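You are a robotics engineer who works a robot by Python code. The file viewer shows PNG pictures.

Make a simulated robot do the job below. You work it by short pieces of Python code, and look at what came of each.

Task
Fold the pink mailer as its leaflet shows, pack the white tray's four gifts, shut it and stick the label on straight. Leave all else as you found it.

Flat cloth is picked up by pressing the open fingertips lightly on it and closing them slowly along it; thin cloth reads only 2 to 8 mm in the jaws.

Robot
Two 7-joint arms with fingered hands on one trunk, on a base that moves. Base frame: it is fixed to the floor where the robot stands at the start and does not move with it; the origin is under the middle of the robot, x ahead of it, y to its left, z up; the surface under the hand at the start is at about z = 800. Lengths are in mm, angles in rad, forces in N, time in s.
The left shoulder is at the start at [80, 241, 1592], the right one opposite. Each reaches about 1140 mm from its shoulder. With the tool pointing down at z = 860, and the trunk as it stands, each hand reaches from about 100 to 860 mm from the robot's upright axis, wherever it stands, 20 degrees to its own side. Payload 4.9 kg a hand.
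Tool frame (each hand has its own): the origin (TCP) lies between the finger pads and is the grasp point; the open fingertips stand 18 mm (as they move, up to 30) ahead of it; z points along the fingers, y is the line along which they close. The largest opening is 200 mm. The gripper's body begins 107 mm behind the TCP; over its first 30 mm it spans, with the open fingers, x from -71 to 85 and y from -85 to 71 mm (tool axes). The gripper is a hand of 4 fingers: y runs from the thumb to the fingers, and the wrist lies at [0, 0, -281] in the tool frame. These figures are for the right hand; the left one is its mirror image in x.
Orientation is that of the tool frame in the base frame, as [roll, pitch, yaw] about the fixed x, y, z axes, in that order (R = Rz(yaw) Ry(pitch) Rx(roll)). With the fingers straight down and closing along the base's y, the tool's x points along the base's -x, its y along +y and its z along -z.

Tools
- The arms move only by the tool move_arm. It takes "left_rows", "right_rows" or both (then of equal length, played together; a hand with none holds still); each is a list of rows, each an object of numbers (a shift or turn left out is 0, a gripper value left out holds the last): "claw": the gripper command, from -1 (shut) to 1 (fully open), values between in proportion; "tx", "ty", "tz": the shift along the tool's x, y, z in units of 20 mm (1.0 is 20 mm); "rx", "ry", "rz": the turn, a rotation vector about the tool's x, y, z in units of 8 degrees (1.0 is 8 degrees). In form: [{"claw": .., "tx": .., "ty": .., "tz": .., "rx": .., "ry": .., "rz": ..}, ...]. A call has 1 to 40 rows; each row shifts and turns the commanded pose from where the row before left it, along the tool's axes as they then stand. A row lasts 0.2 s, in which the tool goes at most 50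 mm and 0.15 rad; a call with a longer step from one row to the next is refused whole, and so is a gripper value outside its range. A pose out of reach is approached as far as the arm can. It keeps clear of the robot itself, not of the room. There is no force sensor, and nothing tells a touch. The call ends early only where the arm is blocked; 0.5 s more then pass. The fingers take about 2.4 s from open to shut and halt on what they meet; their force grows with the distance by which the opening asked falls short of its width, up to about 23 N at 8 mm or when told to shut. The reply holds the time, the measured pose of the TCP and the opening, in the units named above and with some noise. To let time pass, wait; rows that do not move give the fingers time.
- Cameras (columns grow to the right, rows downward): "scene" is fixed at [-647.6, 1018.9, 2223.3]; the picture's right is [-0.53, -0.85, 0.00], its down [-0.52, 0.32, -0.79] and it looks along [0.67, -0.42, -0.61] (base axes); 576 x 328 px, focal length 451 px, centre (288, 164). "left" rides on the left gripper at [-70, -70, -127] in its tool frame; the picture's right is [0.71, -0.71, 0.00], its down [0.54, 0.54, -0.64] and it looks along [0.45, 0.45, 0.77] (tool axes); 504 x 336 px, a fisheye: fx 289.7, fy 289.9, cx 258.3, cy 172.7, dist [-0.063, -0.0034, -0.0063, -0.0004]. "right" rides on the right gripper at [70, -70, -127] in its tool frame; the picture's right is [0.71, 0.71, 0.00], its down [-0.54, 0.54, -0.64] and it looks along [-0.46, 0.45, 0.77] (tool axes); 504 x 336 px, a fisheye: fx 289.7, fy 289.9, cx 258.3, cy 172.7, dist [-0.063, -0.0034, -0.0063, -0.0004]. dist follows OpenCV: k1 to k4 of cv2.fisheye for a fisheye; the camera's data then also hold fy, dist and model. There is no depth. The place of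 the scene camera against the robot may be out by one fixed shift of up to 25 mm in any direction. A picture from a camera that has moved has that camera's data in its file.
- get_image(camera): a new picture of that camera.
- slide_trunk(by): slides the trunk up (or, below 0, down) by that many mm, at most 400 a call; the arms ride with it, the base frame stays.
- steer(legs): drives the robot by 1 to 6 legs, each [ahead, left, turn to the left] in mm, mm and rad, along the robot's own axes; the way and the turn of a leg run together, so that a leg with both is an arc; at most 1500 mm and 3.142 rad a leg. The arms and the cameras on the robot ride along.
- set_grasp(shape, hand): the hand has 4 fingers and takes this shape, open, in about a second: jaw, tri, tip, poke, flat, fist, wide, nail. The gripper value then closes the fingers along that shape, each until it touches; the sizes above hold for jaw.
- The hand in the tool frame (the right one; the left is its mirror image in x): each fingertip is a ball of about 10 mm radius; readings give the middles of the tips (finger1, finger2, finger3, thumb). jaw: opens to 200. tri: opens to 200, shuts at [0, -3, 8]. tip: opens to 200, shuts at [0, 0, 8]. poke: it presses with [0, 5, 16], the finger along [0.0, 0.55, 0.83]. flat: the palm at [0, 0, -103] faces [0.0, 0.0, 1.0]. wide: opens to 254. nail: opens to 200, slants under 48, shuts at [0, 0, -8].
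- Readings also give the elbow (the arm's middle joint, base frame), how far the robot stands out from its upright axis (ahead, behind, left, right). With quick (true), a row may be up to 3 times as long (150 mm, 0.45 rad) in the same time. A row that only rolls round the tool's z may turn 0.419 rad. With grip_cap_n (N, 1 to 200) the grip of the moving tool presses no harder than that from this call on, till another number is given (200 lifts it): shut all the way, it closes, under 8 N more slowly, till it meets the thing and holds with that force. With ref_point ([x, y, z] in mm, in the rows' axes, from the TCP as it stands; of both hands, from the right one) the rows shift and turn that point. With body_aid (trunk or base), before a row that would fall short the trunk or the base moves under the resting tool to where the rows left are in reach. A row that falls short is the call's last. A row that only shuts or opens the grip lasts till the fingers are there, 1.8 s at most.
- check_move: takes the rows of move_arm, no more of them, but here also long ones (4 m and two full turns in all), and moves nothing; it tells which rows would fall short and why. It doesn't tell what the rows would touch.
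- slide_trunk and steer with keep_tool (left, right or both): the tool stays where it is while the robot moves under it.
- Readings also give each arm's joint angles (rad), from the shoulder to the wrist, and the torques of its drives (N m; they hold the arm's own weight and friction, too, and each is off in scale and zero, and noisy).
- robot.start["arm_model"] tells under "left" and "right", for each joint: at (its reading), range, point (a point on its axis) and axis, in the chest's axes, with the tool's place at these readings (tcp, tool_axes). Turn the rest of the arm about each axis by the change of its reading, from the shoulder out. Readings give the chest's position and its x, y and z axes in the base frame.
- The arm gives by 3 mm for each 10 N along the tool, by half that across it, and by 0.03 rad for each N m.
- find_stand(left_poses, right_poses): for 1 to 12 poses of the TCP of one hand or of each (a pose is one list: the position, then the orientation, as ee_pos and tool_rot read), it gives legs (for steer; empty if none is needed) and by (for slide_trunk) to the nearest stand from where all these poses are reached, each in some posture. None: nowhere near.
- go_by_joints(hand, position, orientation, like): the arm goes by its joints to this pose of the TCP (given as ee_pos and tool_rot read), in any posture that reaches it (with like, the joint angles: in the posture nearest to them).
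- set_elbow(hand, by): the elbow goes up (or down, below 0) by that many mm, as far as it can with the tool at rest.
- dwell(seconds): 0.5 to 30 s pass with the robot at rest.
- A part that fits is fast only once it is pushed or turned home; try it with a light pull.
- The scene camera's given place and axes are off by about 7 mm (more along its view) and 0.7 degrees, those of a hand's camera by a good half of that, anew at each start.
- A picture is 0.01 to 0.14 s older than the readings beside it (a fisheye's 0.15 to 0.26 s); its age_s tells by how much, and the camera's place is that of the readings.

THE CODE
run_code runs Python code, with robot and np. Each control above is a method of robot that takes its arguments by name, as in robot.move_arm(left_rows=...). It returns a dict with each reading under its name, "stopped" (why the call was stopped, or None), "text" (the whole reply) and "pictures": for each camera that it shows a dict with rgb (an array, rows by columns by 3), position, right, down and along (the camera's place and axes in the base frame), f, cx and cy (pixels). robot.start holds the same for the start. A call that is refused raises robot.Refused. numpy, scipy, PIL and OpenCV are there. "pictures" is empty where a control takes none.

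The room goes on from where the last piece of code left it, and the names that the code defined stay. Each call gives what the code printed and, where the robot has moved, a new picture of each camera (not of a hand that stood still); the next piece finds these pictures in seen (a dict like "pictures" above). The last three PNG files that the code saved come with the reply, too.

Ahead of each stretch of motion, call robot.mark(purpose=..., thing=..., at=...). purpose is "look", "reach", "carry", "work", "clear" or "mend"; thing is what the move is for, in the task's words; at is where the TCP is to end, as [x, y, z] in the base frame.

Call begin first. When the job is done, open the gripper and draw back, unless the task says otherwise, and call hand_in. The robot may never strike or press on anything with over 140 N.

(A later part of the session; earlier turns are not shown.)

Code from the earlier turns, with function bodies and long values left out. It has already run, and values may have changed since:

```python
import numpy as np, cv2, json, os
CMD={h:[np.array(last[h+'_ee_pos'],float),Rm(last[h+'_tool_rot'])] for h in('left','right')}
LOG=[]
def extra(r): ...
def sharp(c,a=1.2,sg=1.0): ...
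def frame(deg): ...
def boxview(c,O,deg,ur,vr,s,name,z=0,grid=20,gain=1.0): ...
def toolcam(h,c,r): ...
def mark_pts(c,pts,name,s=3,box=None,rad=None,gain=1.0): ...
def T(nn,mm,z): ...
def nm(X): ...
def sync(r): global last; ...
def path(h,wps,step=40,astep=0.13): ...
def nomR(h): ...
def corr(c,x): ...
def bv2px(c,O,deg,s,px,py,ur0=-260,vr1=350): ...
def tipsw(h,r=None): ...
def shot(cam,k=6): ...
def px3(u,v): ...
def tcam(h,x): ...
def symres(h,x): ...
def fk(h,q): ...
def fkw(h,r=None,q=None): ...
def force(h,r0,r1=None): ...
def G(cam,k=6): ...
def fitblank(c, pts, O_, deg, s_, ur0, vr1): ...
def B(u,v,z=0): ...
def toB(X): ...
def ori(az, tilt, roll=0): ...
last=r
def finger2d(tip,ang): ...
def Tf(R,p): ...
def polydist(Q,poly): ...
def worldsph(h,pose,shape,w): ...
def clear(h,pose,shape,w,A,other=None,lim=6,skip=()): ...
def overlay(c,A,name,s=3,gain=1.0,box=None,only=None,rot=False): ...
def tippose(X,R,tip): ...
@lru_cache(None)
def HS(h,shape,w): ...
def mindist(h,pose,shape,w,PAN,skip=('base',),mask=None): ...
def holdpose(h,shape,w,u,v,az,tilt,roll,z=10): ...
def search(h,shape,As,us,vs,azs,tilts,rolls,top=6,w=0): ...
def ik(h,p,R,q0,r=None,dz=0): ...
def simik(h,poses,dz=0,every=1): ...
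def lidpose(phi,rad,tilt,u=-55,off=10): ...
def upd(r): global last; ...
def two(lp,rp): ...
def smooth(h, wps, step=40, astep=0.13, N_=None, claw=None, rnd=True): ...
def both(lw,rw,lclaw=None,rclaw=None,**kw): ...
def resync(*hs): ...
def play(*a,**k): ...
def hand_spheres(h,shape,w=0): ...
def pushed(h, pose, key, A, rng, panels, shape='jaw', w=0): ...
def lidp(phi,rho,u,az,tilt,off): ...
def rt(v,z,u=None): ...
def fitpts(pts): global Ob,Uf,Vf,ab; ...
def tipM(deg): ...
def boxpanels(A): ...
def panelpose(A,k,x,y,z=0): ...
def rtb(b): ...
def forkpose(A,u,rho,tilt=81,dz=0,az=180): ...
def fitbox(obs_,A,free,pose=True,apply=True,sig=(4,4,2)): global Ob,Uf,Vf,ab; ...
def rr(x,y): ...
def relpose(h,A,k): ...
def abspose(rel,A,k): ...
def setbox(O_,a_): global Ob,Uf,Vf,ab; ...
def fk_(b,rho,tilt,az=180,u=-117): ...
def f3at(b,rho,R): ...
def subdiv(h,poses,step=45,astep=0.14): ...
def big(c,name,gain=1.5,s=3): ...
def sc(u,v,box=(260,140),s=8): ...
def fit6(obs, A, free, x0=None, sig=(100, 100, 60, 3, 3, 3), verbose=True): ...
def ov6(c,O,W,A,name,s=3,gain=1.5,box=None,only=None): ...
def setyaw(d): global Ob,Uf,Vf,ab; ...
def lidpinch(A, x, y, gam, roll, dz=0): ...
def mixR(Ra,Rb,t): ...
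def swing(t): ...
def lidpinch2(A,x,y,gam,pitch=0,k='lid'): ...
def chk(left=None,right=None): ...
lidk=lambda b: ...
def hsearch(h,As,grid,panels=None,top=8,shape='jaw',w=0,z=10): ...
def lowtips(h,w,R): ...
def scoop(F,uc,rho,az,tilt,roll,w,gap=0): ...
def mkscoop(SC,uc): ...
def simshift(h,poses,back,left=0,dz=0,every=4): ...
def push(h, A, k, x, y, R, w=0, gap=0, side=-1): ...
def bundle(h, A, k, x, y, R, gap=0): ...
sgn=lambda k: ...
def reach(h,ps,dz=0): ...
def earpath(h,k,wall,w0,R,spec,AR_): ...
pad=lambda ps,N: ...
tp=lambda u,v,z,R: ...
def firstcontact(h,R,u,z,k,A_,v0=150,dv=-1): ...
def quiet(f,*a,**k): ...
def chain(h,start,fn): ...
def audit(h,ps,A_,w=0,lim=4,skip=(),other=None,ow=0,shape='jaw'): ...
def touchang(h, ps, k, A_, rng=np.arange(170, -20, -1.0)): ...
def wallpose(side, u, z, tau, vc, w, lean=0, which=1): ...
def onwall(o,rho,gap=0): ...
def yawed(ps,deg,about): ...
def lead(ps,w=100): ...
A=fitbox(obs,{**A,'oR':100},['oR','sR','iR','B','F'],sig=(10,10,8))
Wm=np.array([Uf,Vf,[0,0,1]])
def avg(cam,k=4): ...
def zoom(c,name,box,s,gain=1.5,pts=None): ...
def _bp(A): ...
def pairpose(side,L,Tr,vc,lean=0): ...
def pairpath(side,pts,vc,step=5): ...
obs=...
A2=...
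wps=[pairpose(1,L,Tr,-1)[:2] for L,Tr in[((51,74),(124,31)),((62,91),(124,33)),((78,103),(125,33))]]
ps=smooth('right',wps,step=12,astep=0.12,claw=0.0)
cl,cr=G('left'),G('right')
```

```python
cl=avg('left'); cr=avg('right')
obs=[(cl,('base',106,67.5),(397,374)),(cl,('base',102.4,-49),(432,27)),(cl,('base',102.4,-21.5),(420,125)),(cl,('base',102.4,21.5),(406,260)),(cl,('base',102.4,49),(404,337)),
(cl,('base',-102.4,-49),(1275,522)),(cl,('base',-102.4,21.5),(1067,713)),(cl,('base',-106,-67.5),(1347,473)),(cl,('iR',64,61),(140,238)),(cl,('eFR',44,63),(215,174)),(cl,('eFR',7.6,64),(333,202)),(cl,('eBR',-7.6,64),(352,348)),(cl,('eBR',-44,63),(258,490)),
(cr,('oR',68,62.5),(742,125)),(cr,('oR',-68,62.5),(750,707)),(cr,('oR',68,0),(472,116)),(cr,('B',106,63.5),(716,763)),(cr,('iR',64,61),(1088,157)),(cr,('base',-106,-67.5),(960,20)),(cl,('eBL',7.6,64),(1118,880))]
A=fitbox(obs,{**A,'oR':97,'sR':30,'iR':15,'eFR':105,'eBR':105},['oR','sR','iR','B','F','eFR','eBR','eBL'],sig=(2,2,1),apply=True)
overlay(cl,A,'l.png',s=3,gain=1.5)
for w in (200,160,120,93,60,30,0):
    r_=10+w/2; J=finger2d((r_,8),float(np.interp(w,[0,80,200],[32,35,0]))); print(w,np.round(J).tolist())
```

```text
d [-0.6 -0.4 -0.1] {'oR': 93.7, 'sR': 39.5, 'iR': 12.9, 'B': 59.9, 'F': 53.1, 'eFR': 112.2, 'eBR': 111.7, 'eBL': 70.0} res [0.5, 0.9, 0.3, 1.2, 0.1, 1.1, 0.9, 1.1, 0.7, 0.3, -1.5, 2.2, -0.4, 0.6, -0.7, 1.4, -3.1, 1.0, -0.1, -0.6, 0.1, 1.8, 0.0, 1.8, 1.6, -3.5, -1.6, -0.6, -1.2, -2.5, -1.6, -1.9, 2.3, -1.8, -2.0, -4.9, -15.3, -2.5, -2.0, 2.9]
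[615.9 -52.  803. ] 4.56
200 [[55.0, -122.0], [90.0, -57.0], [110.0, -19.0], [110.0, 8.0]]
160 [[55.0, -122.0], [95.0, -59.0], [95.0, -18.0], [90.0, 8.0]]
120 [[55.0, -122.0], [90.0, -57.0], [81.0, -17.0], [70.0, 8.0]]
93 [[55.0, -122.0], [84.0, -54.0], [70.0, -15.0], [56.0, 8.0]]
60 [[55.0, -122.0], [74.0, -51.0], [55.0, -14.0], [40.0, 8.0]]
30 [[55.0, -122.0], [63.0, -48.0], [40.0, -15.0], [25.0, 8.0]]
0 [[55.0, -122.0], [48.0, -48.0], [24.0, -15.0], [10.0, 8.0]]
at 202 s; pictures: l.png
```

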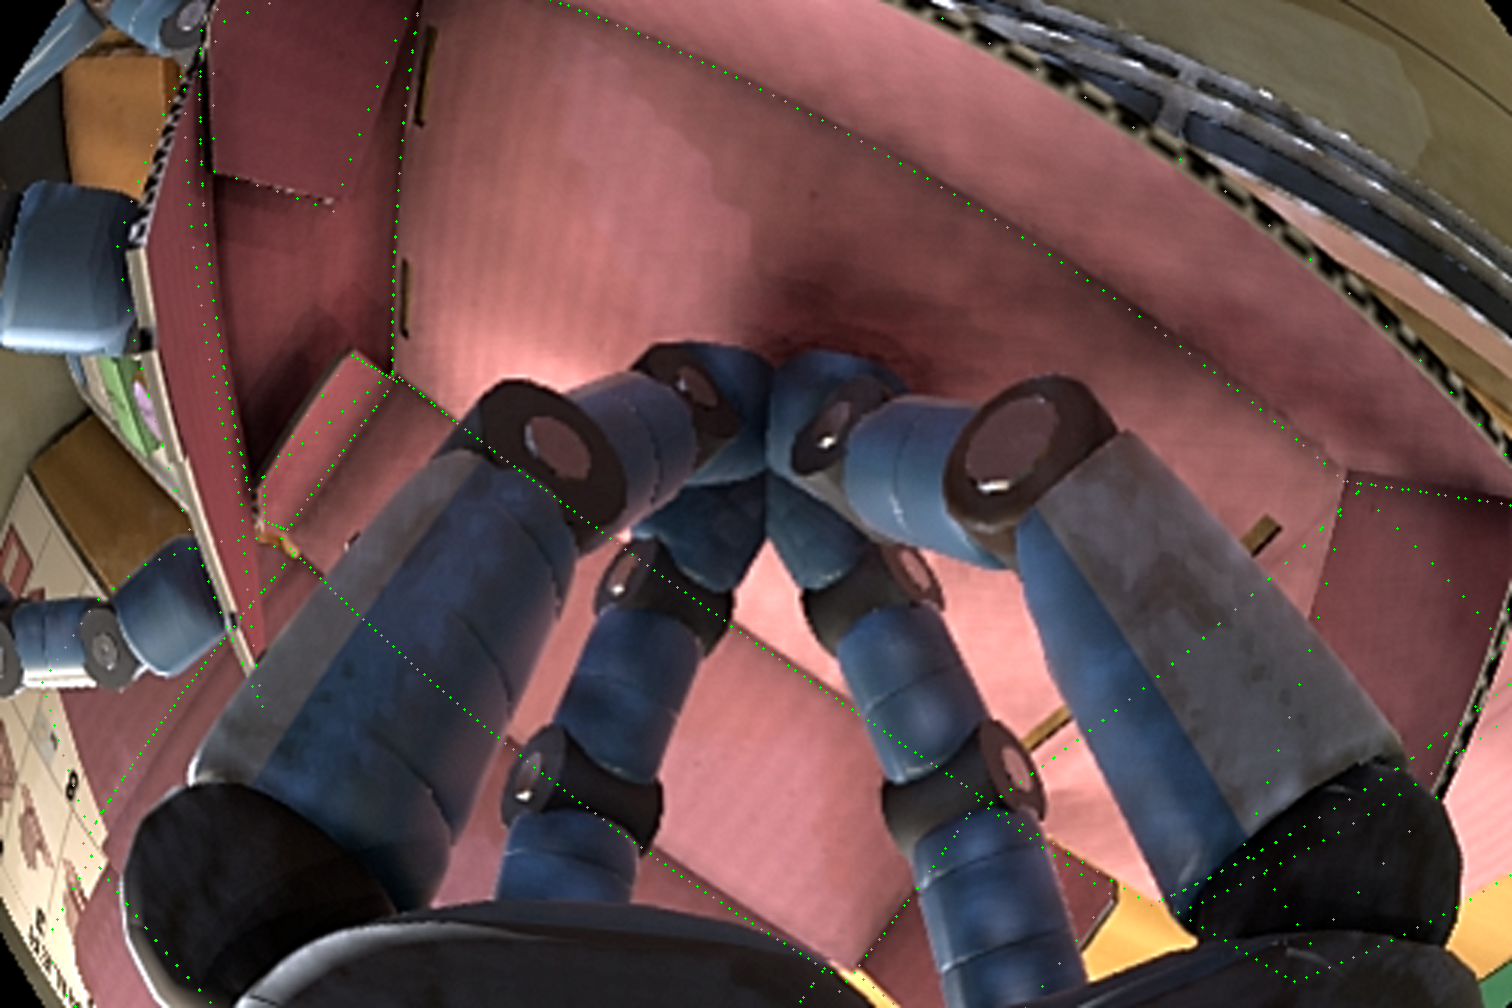

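```python
def barpose(w,z,tilt,vc=0,u=-105,az=180):
    R=ori(az,tilt,45); P,names=HS('left','jaw',int(round(w))); ti=[i for i,k in enumerate(names) if k.endswith('tip')]
    Z=(P[ti,:3]@R.T)[:,2]; low=[t for t,zz in zip(ti,Z) if zz<Z.min()+0.5]
    return tippose(B(u,vc,z),R,P[low,:3].mean(0))
def tipsb(h,ps,w):
    P,names=HS(h,'jaw',int(round(w))); ti=[i for i,k in enumerate(names) if k.endswith('tip')]
    return toB(ps[0]+P[ti,:3]@ps[1].T).round(1)
A['eFL']=70
pre=barpose(200,92,84,-3)
print(tipsb('left',pre,200),reach('left',pre))
w1=holdpose('left','jaw',0,-30,-8,-150,32,45,40)
w2=tp(-70,-12,135,ori(-162,50,45))
w3=barpose(200,108,76,-4,-112,-175)
ps=smooth('left',[w1,w2,w3,pre],step=35,astep=0.12)
print(len(ps))
ww=lambda i:min(200,max(0,(i-2)*17))
ww2=lambda i:min(200,max(0,(i-2)*6))
print('fast');audit('left',ps,A,ww,lim=8,other=[tuple(CMD['right'])],ow=100)
print('slow');audit('left',ps,A,ww2,lim=8,other=[tuple(CMD['right'])],ow=100)
print(chk(left=ps))
for F_,w,z,t in[(56,200,72,84),(65,170,72,81),(75,135,71,77),(88,97,67,72)]:
    q=barpose(w,z,t,-1)
    for lid in (13,0,-10,-20):
        print(F_,lid,clear('left',q,'jaw',w,{**A,'F':F_,'B':F_,'lid':lid},other=('right',CMD['right'],'jaw',100),lim=3)[:5])
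```

```text
[[ -88.7  -80.8  246.7]
 [ -88.7   74.8  246.7]
 [-105.    74.8   92. ]
 [-105.   -80.8   92. ]] 715
11
fast
slow
every row is in reach
left fingertips at the last pose, as now bent (base frame): [[594.0, 202.0, 979.0], [606.0, 203.0, 981.0], [607.0, 204.0, 967.0], [594.0, 204.0, 967.0]]
56 13 [('eBL', 'f3d', -3), ('eFL', 'thd', -2)]
56 0 [('eBL', 'f3d', -3), ('eFL', 'thd', -2)]
56 -10 [('eBL', 'f3d', -3), ('eFL', 'thd', -2)]
56 -20 [('eBL', 'f3d', -3), ('eFL', 'thd', -2)]
65 13 [('eBL', 'f3d', -4), ('eFL', 'thd', -3)]
65 0 [('eBL', 'f3d', -4), ('eFL', 'thd', -3)]
65 -10 [('eBL', 'f3d', -4), ('eFL', 'thd', -3)]
65 -20 [('eBL', 'f3d', -4), ('eFL', 'thd', -3)]
75 13 [('eBL', 'f3d', -4), ('eFL', 'thd', -3)]
75 0 [('eBL', 'f3d', -4), ('eFL', 'thd', -3)]
75 -10 [('eBL', 'f3d', -4), ('eFL', 'thd', -3)]
75 -20 [('eBL', 'f3d', -4), ('eFL', 'thd', -3)]
88 13 [('dL', 'f2m', -12), ('lid', 'f2m', -11), ('lid', 'f2d', -8), ('dL', 'f2d', -6), ('eBL', 'f3d', -5)]
88 0 [('eBL', 'f3d', -5), ('eFL', 'thd', -4), ('eFL', 'thtip', 3)]
88 -10 [('eBL', 'f3d', -5), ('eFL', 'thd', -4), ('eFL', 'thtip', 3)]
88 -20 [('eBL', 'f3d', -5), ('eFL', 'thd', -4), ('eFL', 'thtip', 3)]
at 202 s; pictures: scene
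```

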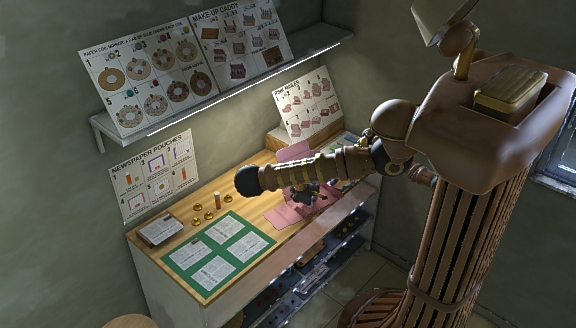

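```python
ps[2]=ps[2][:2]+(1.0,)
robot.mark(purpose='reach',thing='left ears of the pink mailer, to hold the front and back walls upright',at=ps[-1][0].round().tolist())
r=play(left=ps)
print(toB(tipsw('right')).round(1)); print(toB(tipsw('left')).round(1))
cl,cr=G('left'),G('right')
overlay(cr,A,'r.png',s=3,gain=1.3,only=['base','oR','F'])
overlay(cl,A,'l.png',s=3,gain=1.5)
```

```text
>> left joints allow a turn about the tool's z of: [2.094, -4.189]
left [598.1 213.1 973.2] err [ 1.1 -0.4  0. ] [-0.5 -0.1 -0.1] w 199.9 jaw q [ 1.14  0.87 -1.78  1.4   2.43 -1.29 -1.05]
right [618.    1.9 873.7] err [ 1.5  1.1 -1.8] [0.  0.  0.3] w 100.0 jaw q [-0.96 -0.12  1.06  1.83  1.08 -1.6  -0.57]
t 204.5 stopped None
[[ 78.5 -40.8 101.1]
 [ 77.7  42.5 101.1]
 [123.8  43.3  31.5]
 [125.6 -41.8  31. ]]
[[ -88.9  -78.7  245.7]
 [ -88.7   75.4  247.2]
 [-102.8   75.5   92.8]
 [-103.9  -79.5   91.7]]
at 205 s; pictures: scene, left, r.png, l.png
```

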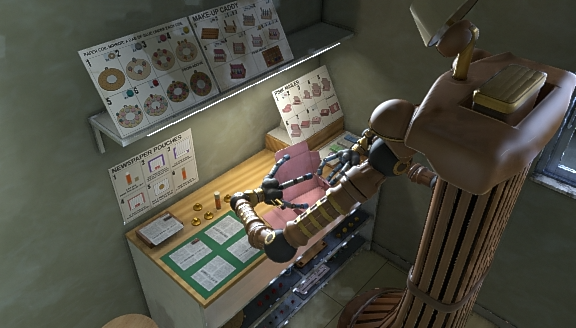

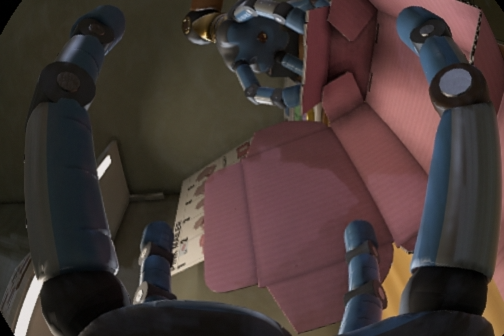

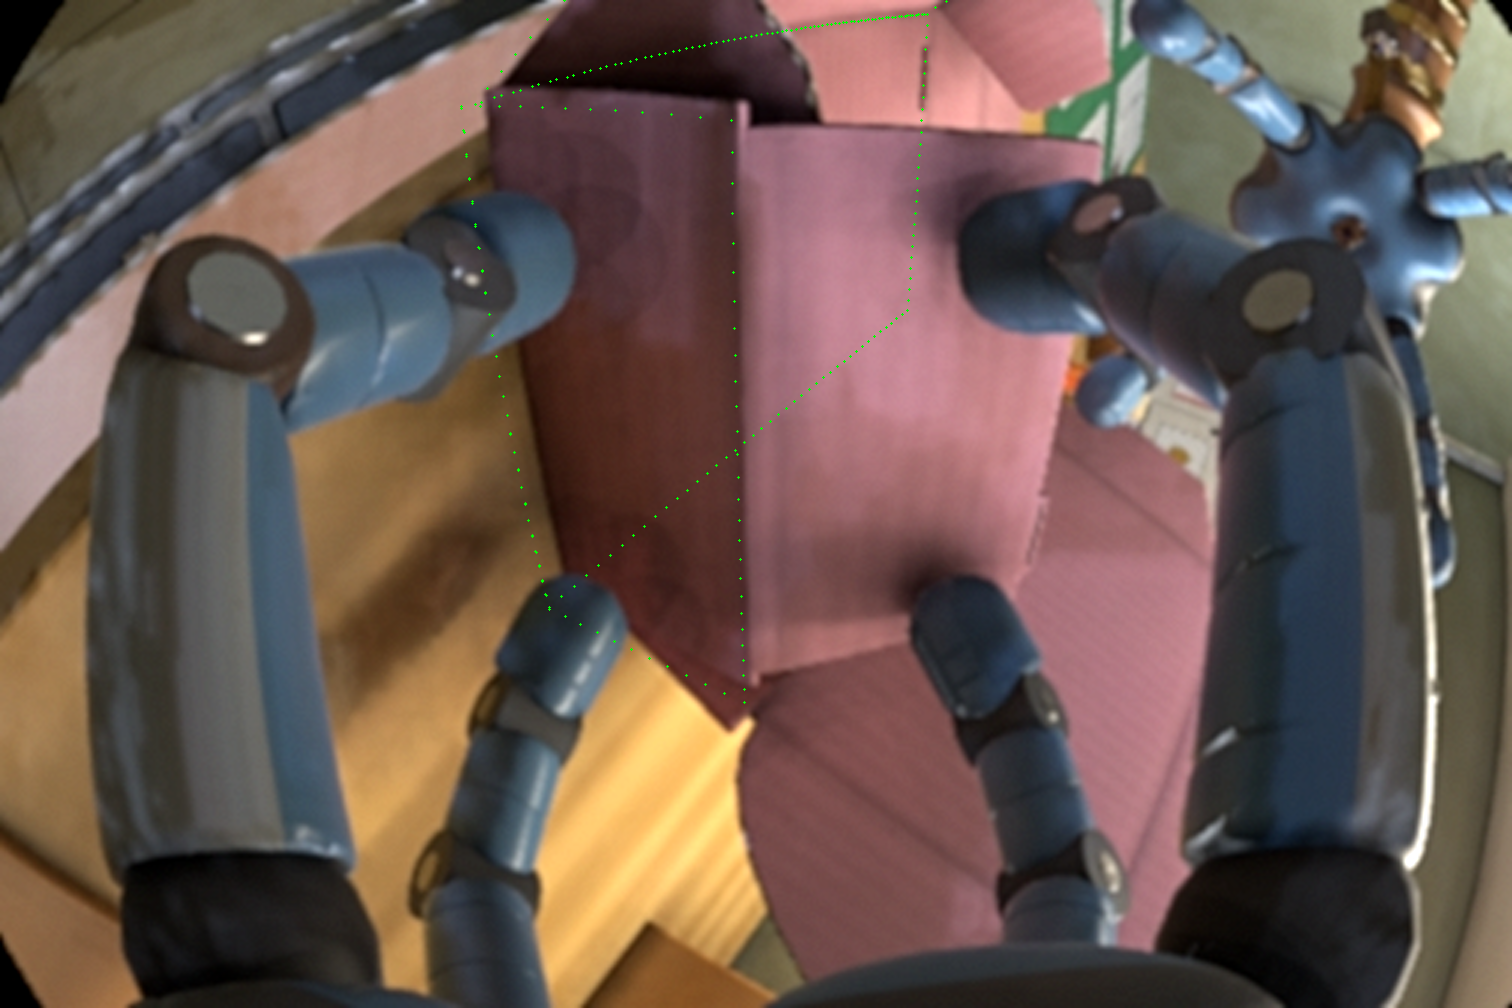

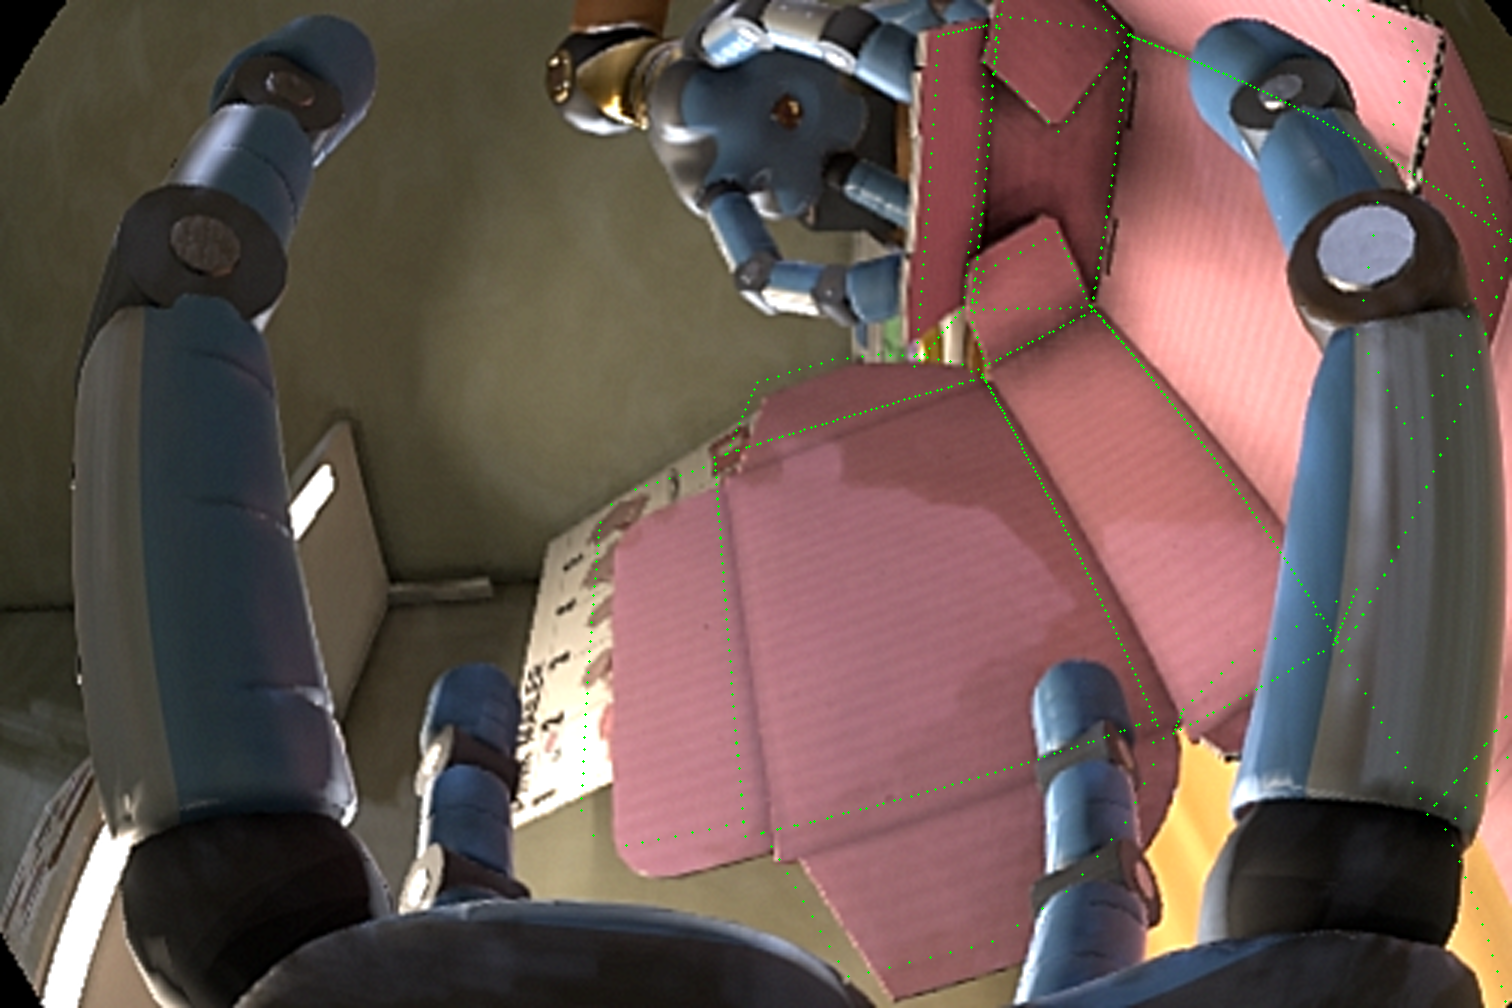

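```python
cl=avg('left'); cr=avg('right')
obs=[(cl,('base',106,67.5),(1093,308)),(cl,('base',106,-67.5),(1131,36)),(cl,('base',102.4,-49),(1135,70)),(cl,('base',102.4,-21.5),(1130,128)),(cl,('base',102.4,21.5),(1116,219)),(cl,('base',102.4,49),(1108,275)),
(cl,('B',-106,63.5),(1183,733)),(cl,('lid',-98.5,130),(776,860)),(cl,('lid',98.5,130),(725,482)),(cl,('F',106,63.5),(1443,30)),(cl,('eFL',-57,35),(1415,190)),(cl,('eFR',7.6,64),(1055,123)),(cl,('eBR',-7.6,64),(1050,214)),(cl,('iR',64,61),(922,35)),
(cr,('oR',68,62.5),(745,102)),(cr,('oR',-68,62.5),(756,682)),(cr,('oR',68,0),(487,92)),(cr,('B',106,63.5),(731,728)),(cr,('iR',64,61),(1101,143)),(cr,('base',-106,-67.5),(935,8)),(cr,('eFL',-7.6,64),(1030,110)),(cr,('eFL',-44,63),(1110,78)),(cr,('base',-102.4,-49),(925,48)),(cr,('base',-102.4,-21.5),(922,108))]
A=fitbox(obs,A,['oR','sR','iR','B','F','eFR','eBR','eFL','lid'],sig=(6,6,4),apply=True)
overlay(cl,A,'l.png',s=3,gain=1.5)
overlay(cr,A,'r.png',s=3,gain=1.5,only=['base','oR','F','eFL','eBL','iR'])
print(toB(tipsw('right')).round(1)); print(toB(tipsw('left')).round(1))
```

```text
d [-5.  -3.1 -0.1] {'oR': 92.7, 'sR': 22.2, 'iR': 27.2, 'B': 61.3, 'F': 54.8, 'eFR': 104.3, 'eBR': 101.3, 'eFL': 61.7, 'lid': 4.2} res [2.9, 0.1, 3.0, -2.0, 1.3, 1.0, 0.5, 1.3, 1.0, 0.8, 0.4, 0.4, -3.5, 2.9, -3.6, 1.8, 1.3, 0.4, -5.0, -0.6, 0.7, -2.0, -0.3, 2.5, 1.2, -1.0, 0.1, -3.2, 0.3, -0.9, -0.7, 0.5, -1.6, -1.5, 1.1, 3.7, 1.3, -3.6, -2.4, -0.5, 2.8, 0.3, -0.8, 0.4, -0.7, 0.6, -1.0, 1.9]
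[613.8 -46.5 803. ] 4.47
[[ 83.5 -37.5 101.1]
 [ 82.6  45.7 101.1]
 [128.6  46.6  31.5]
 [130.7 -38.5  31. ]]
[[-83.8 -75.7 245.7]
 [-83.8  78.4 247.2]
 [-98.   78.5  92.8]
 [-98.9 -76.5  91.7]]
at 205 s; pictures: l.png, r.png
```

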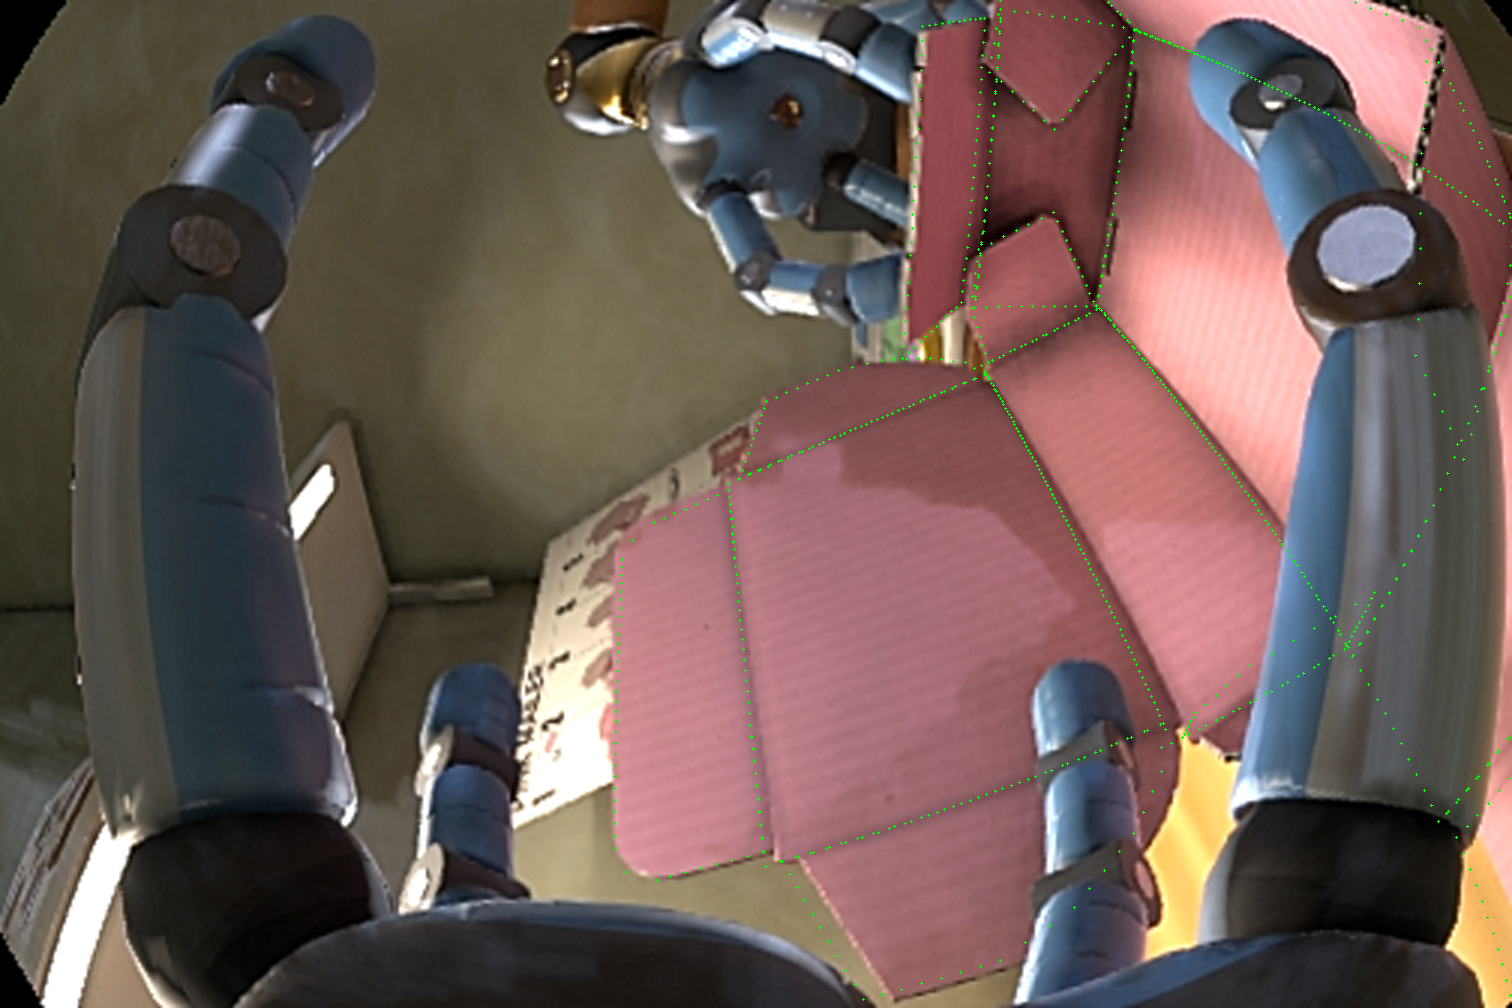

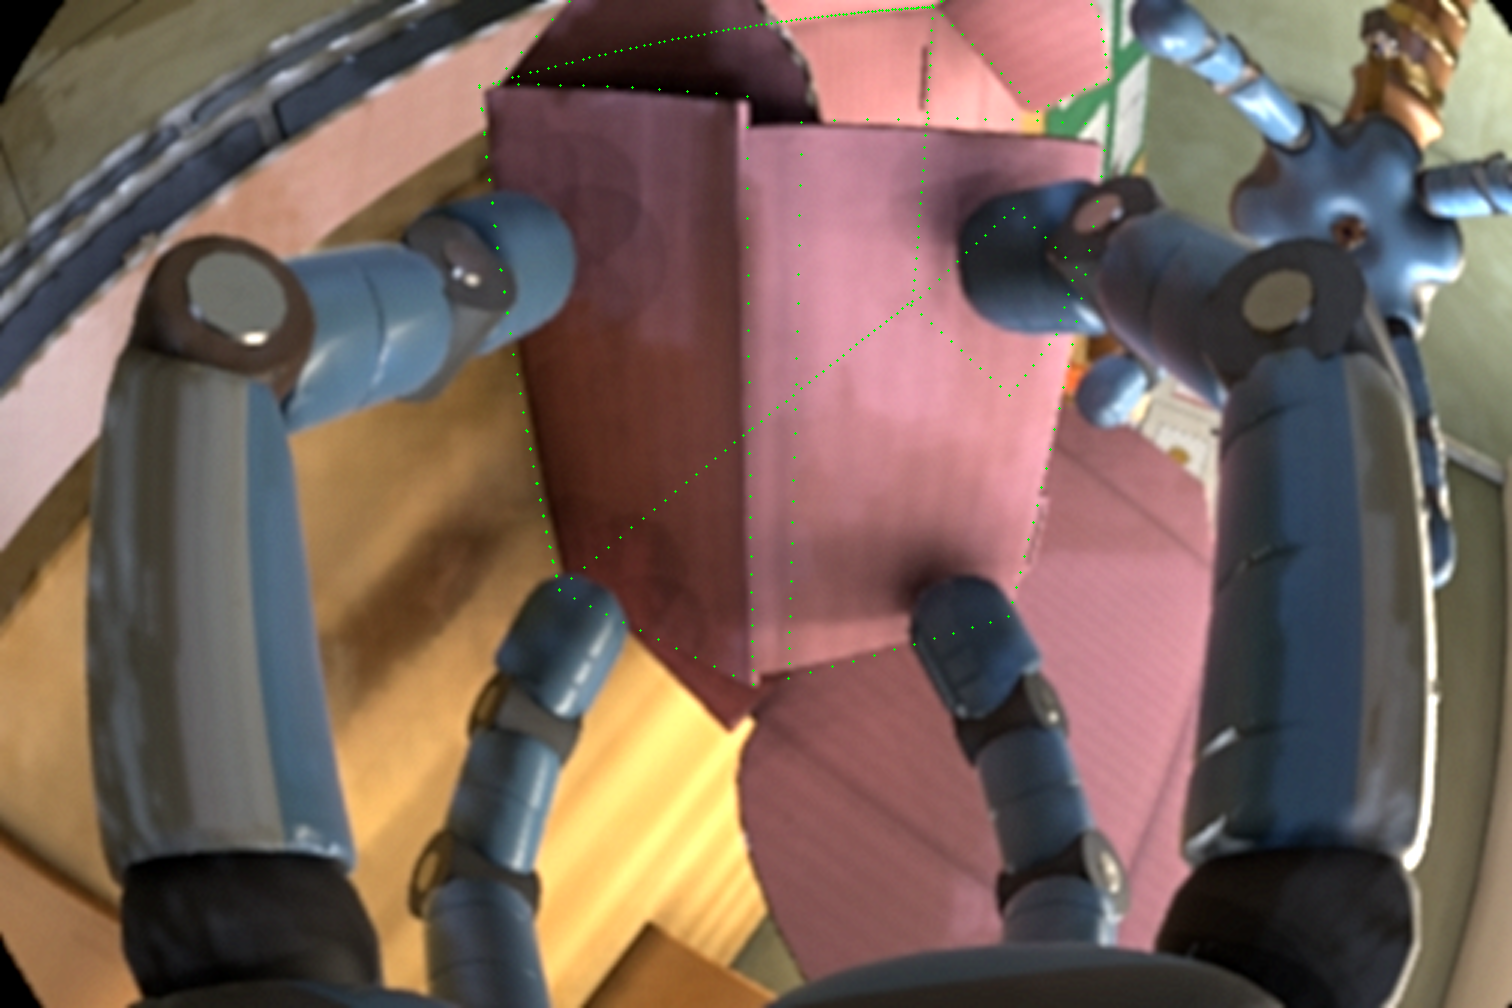

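```python
def barrow(w,z,t,vc,u=-107): return barpose(w,z,t,vc,u)+(w/100-1,)
rows=[barrow(200,81,84,-3),barrow(200,73,84,-3)]
for w in np.arange(193,150,-7): rows.append(barrow(w,71.5,float(np.interp(w,[85,118,159,200],[72,77,81,84])),float(np.interp(w,[120,200],[0,-3]))))
ps=subdiv('left',rows)
robot.mark(purpose='work',thing='front and back walls of the pink mailer, held upright by the left ears',at=ps[-1][0].round().tolist())
r0=last
r=play(left=ps)
print(toB(tipsw('left')).round(1), Wm@force('left',r0))
cl,cr=G('left'),G('right')
overlay(cr,A,'r.png',s=3,gain=1.3,only=['base','oR'])
overlay(cl,A,'l.png',s=3,gain=1.5,only=['base','oR'])
```

```text
>> left joints allow a turn about the tool's z of: [2.094, -4.363]
left [597.5 217.  935.1] err [ 1.9 -1.1 -0.3] [ 0.1  0.7 -0. ] w 154.8 jaw q [ 1.12  0.87 -1.81  1.35  2.38 -1.27 -1.06]
right [617.5   1.7 873.8] err [ 1.   0.9 -1.7] [0.  0.  0.3] w 100.1 jaw q [-0.96 -0.12  1.06  1.83  1.08 -1.6  -0.57]
t 206.8 stopped None
[[ -85.6  -59.5  191.7]
 [ -85.    62.2  191.1]
 [-104.8   60.9   69.6]
 [-103.8  -59.7   71.9]] [-0.91056259 -1.33074257  5.1       ]
at 208 s; pictures: scene, left, r.png, l.png
```

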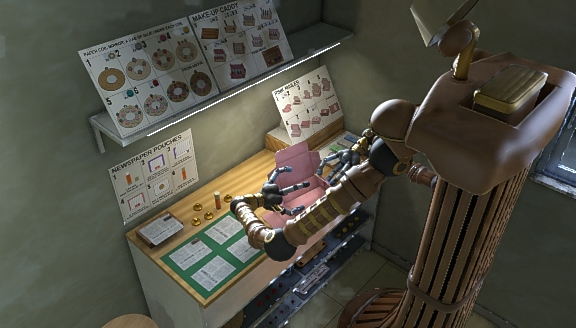

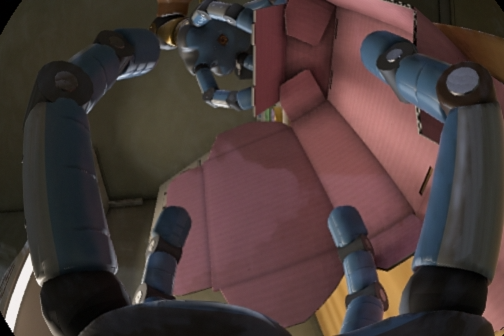

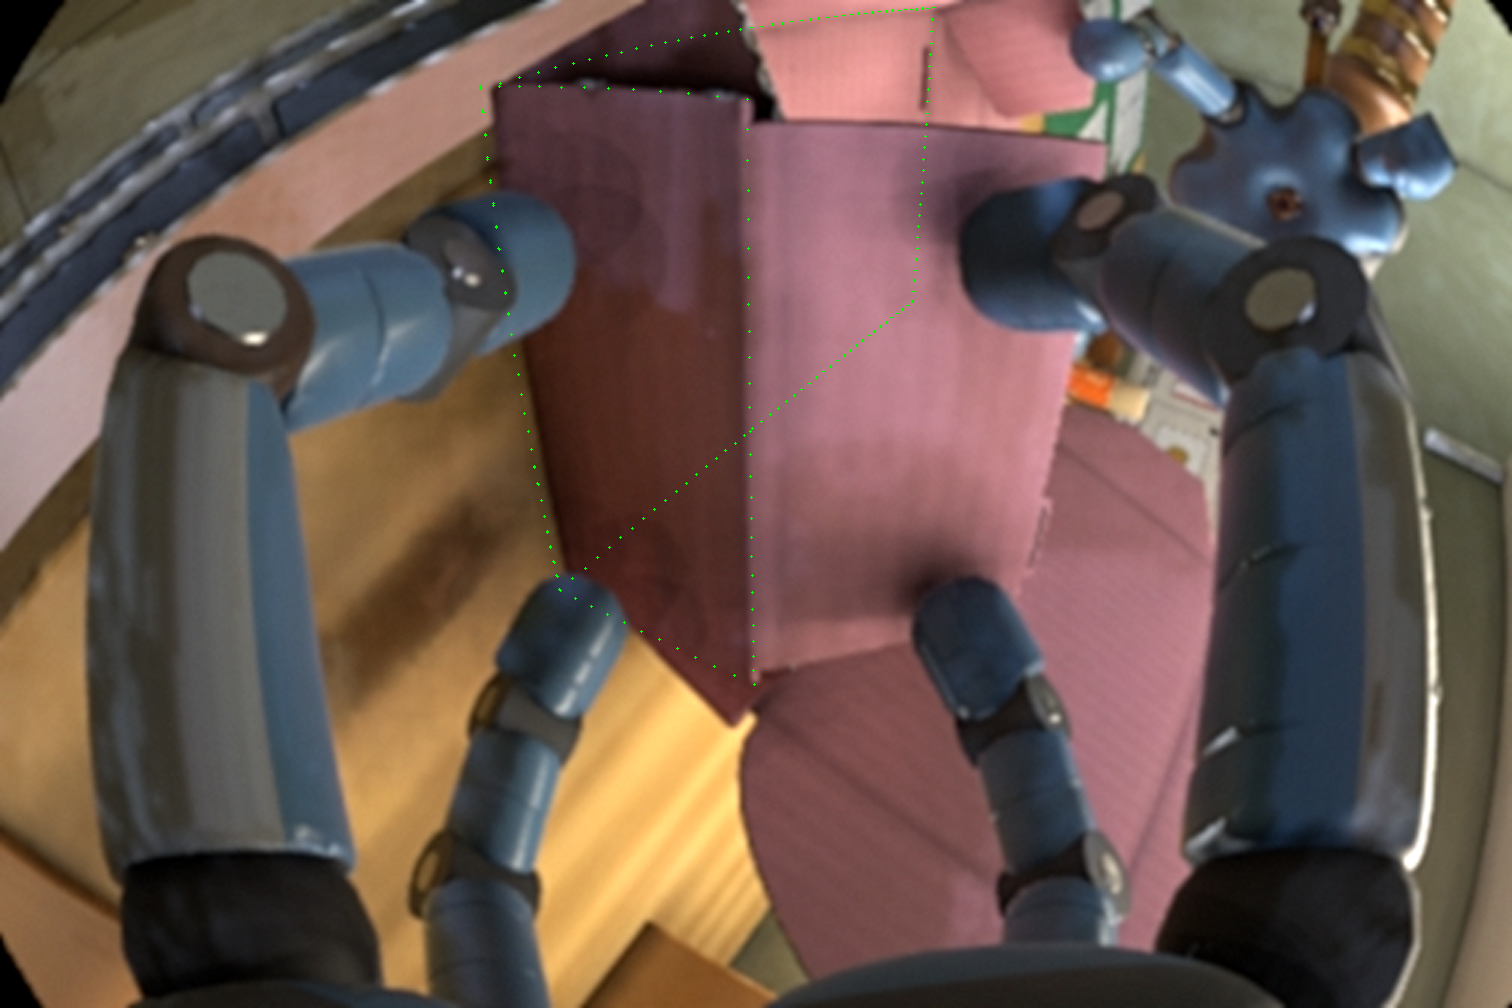

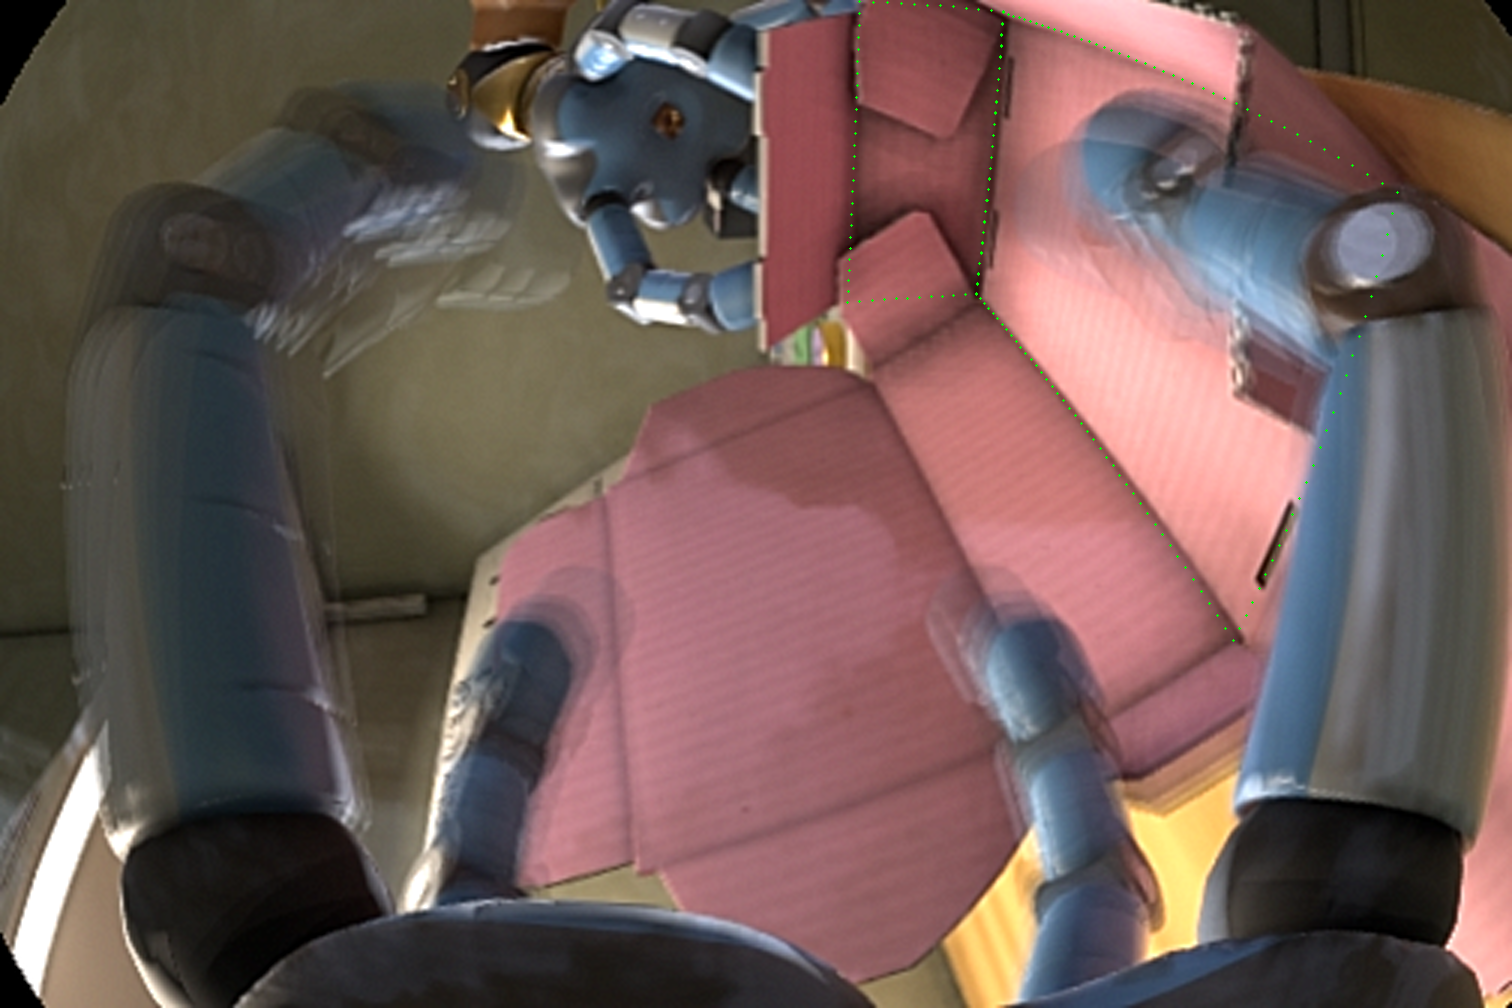

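```python
rr=robot.get_image(camera='left'); print(rr['text'][:700])
cl,cr=G('left'),G('right')
overlay(cr,A,'r.png',s=3,gain=1.3,only=['base','oR'])
overlay(cl,A,'l.png',s=3,gain=1.5,only=['base','oR'])
```

```text
taken
at 208 s; pictures: r.png, l.png
```

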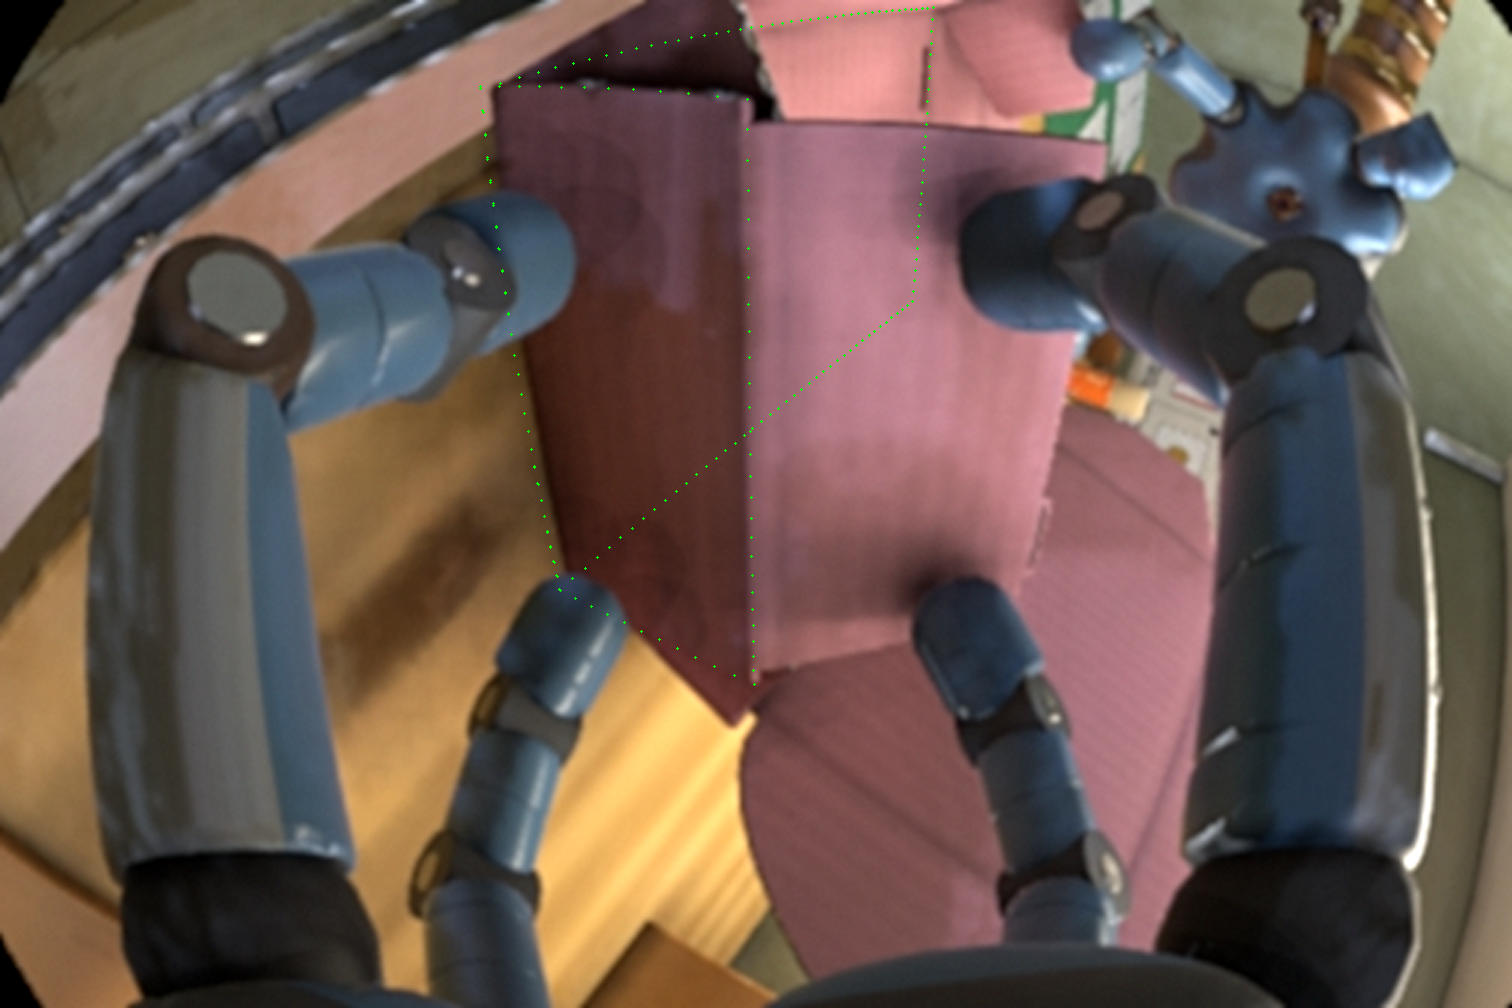

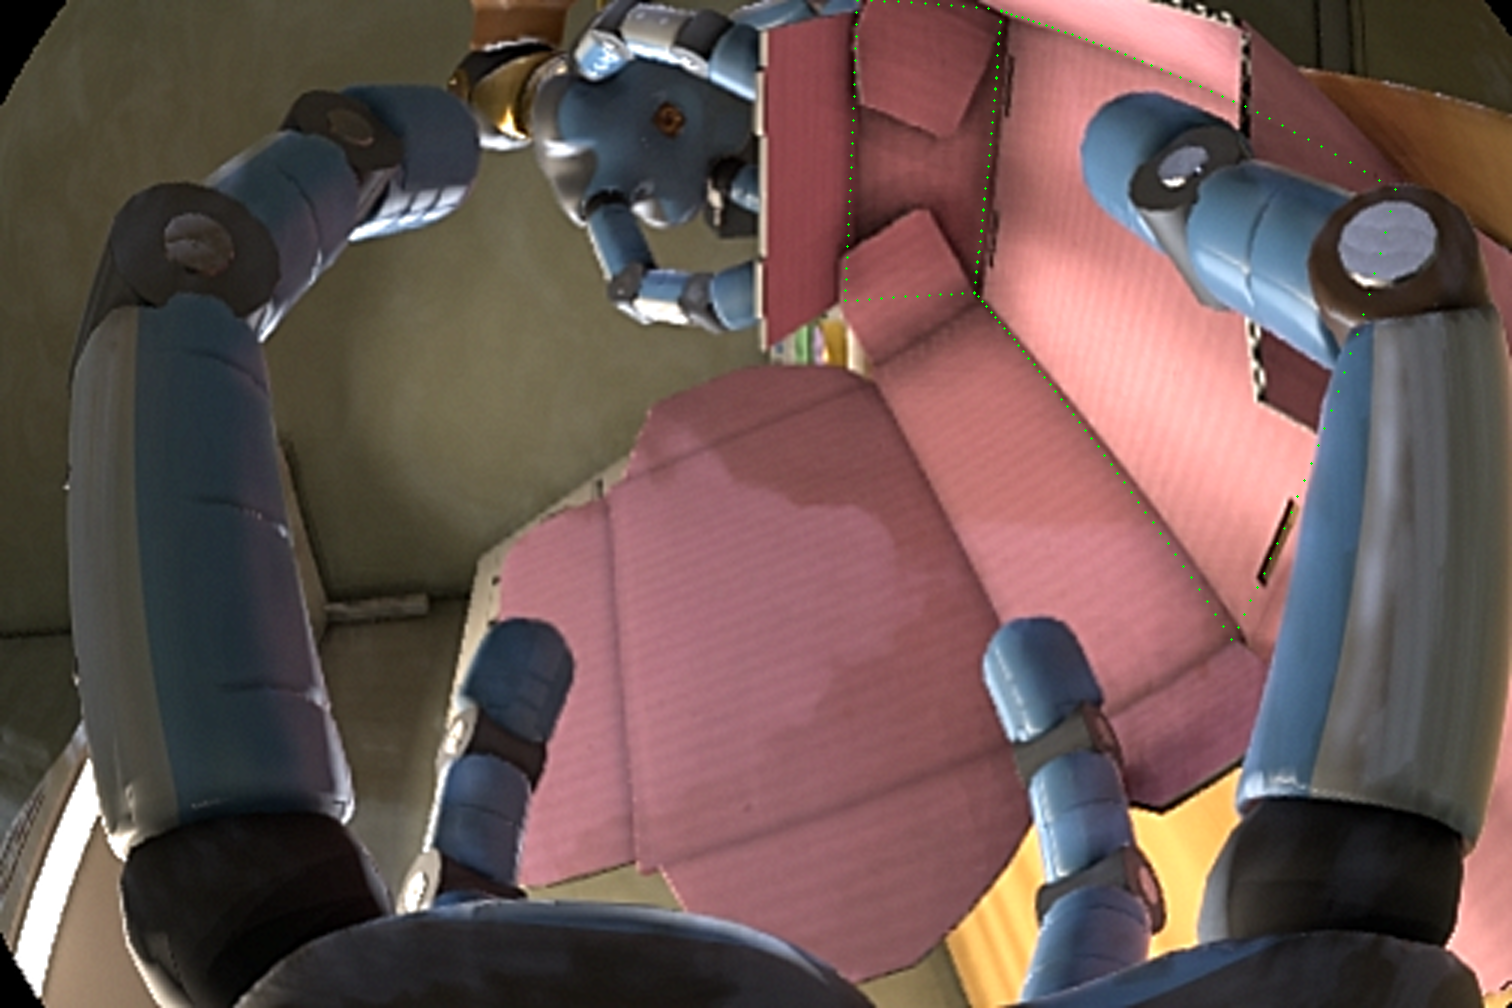

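```python
cl=avg('left'); cr=avg('right')
obs=[(cl,('base',106,67.5),(980,293)),(cl,('base',-106,67.5),(1243,640)),(cl,('base',-102.4,49),(1262,582)),(cl,('base',-102.4,21.5),(1293,502)),(cl,('base',102.4,49),(991,267)),(cl,('base',102.4,-49),(1012,57)),
(cl,('B',106,63.5),(873,372)),(cl,('lid',-98.5,130),(640,873)),(cl,('lid',98.5,130),(600,490)),(cl,('F',106,63.5),(1243,25)),(cl,('eFL',-44,63),(1258,398)),(cl,('eFR',7.6,64),(948,138)),(cl,('eFR',44,63),(858,100)),(cl,('eBR',-7.6,64),(925,207)),(cl,('eBL',44,63),(1162,811)),
(cr,('oR',68,62.5),(750,98)),(cr,('oR',-68,62.5),(756,678)),(cr,('oR',68,0),(494,88)),(cr,('B',106,63.5),(737,725)),(cr,('iR',64,61),(1106,143)),(cr,('eFL',-7.6,64),(1010,117)),(cr,('eFL',-44,63),(1092,103)),(cr,('base',-102.4,-49),(927,48)),(cr,('base',-102.4,-21.5),(924,108))]
A=fitbox(obs,{**A,'eBL':40},['oR','sR','iR','B','F','eFR','eBR','eFL','eBL','lid'],sig=(3,3,2),apply=True)
overlay(cl,A,'l.png',s=3,gain=1.5)
zoom(cl,'z.png',(310,170,450,300),9,1.8)
print(toB(tipsw('left')).round(1))
```

```text
d [-5.7 -1.6  0.5] {'oR': 87.8, 'sR': -24.4, 'iR': 74.9, 'B': 58.3, 'F': 68.3, 'eFR': 101.9, 'eBR': 104.2, 'eFL': 62.1, 'eBL': 39.2, 'lid': 10.5} res [0.7, 2.9, -1.2, 0.1, -1.8, 0.5, -0.7, 0.5, -0.8, -0.6, -0.8, -1.2, -4.4, -1.1, -2.8, 1.1, 2.6, -0.4, -3.7, -1.8, -1.1, 1.4, -1.7, 0.3, 2.1, 1.1, -2.1, 1.7, -1.2, 0.6, -0.5, -0.5, -0.0, 0.5, 1.2, -2.2, 2.1, 0.7, 1.1, -1.9, 2.3, -0.4, 0.2, -0.0, 0.8, -1.7, 0.6, -0.8]
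[613.3 -40.6 803. ] 4.96
[[-80.4 -57.3 191.7]
 [-78.7  64.4 191.1]
 [-98.6  63.3  69.6]
 [-98.6 -57.3  71.9]]
at 208 s; pictures: l.png, z.png
```

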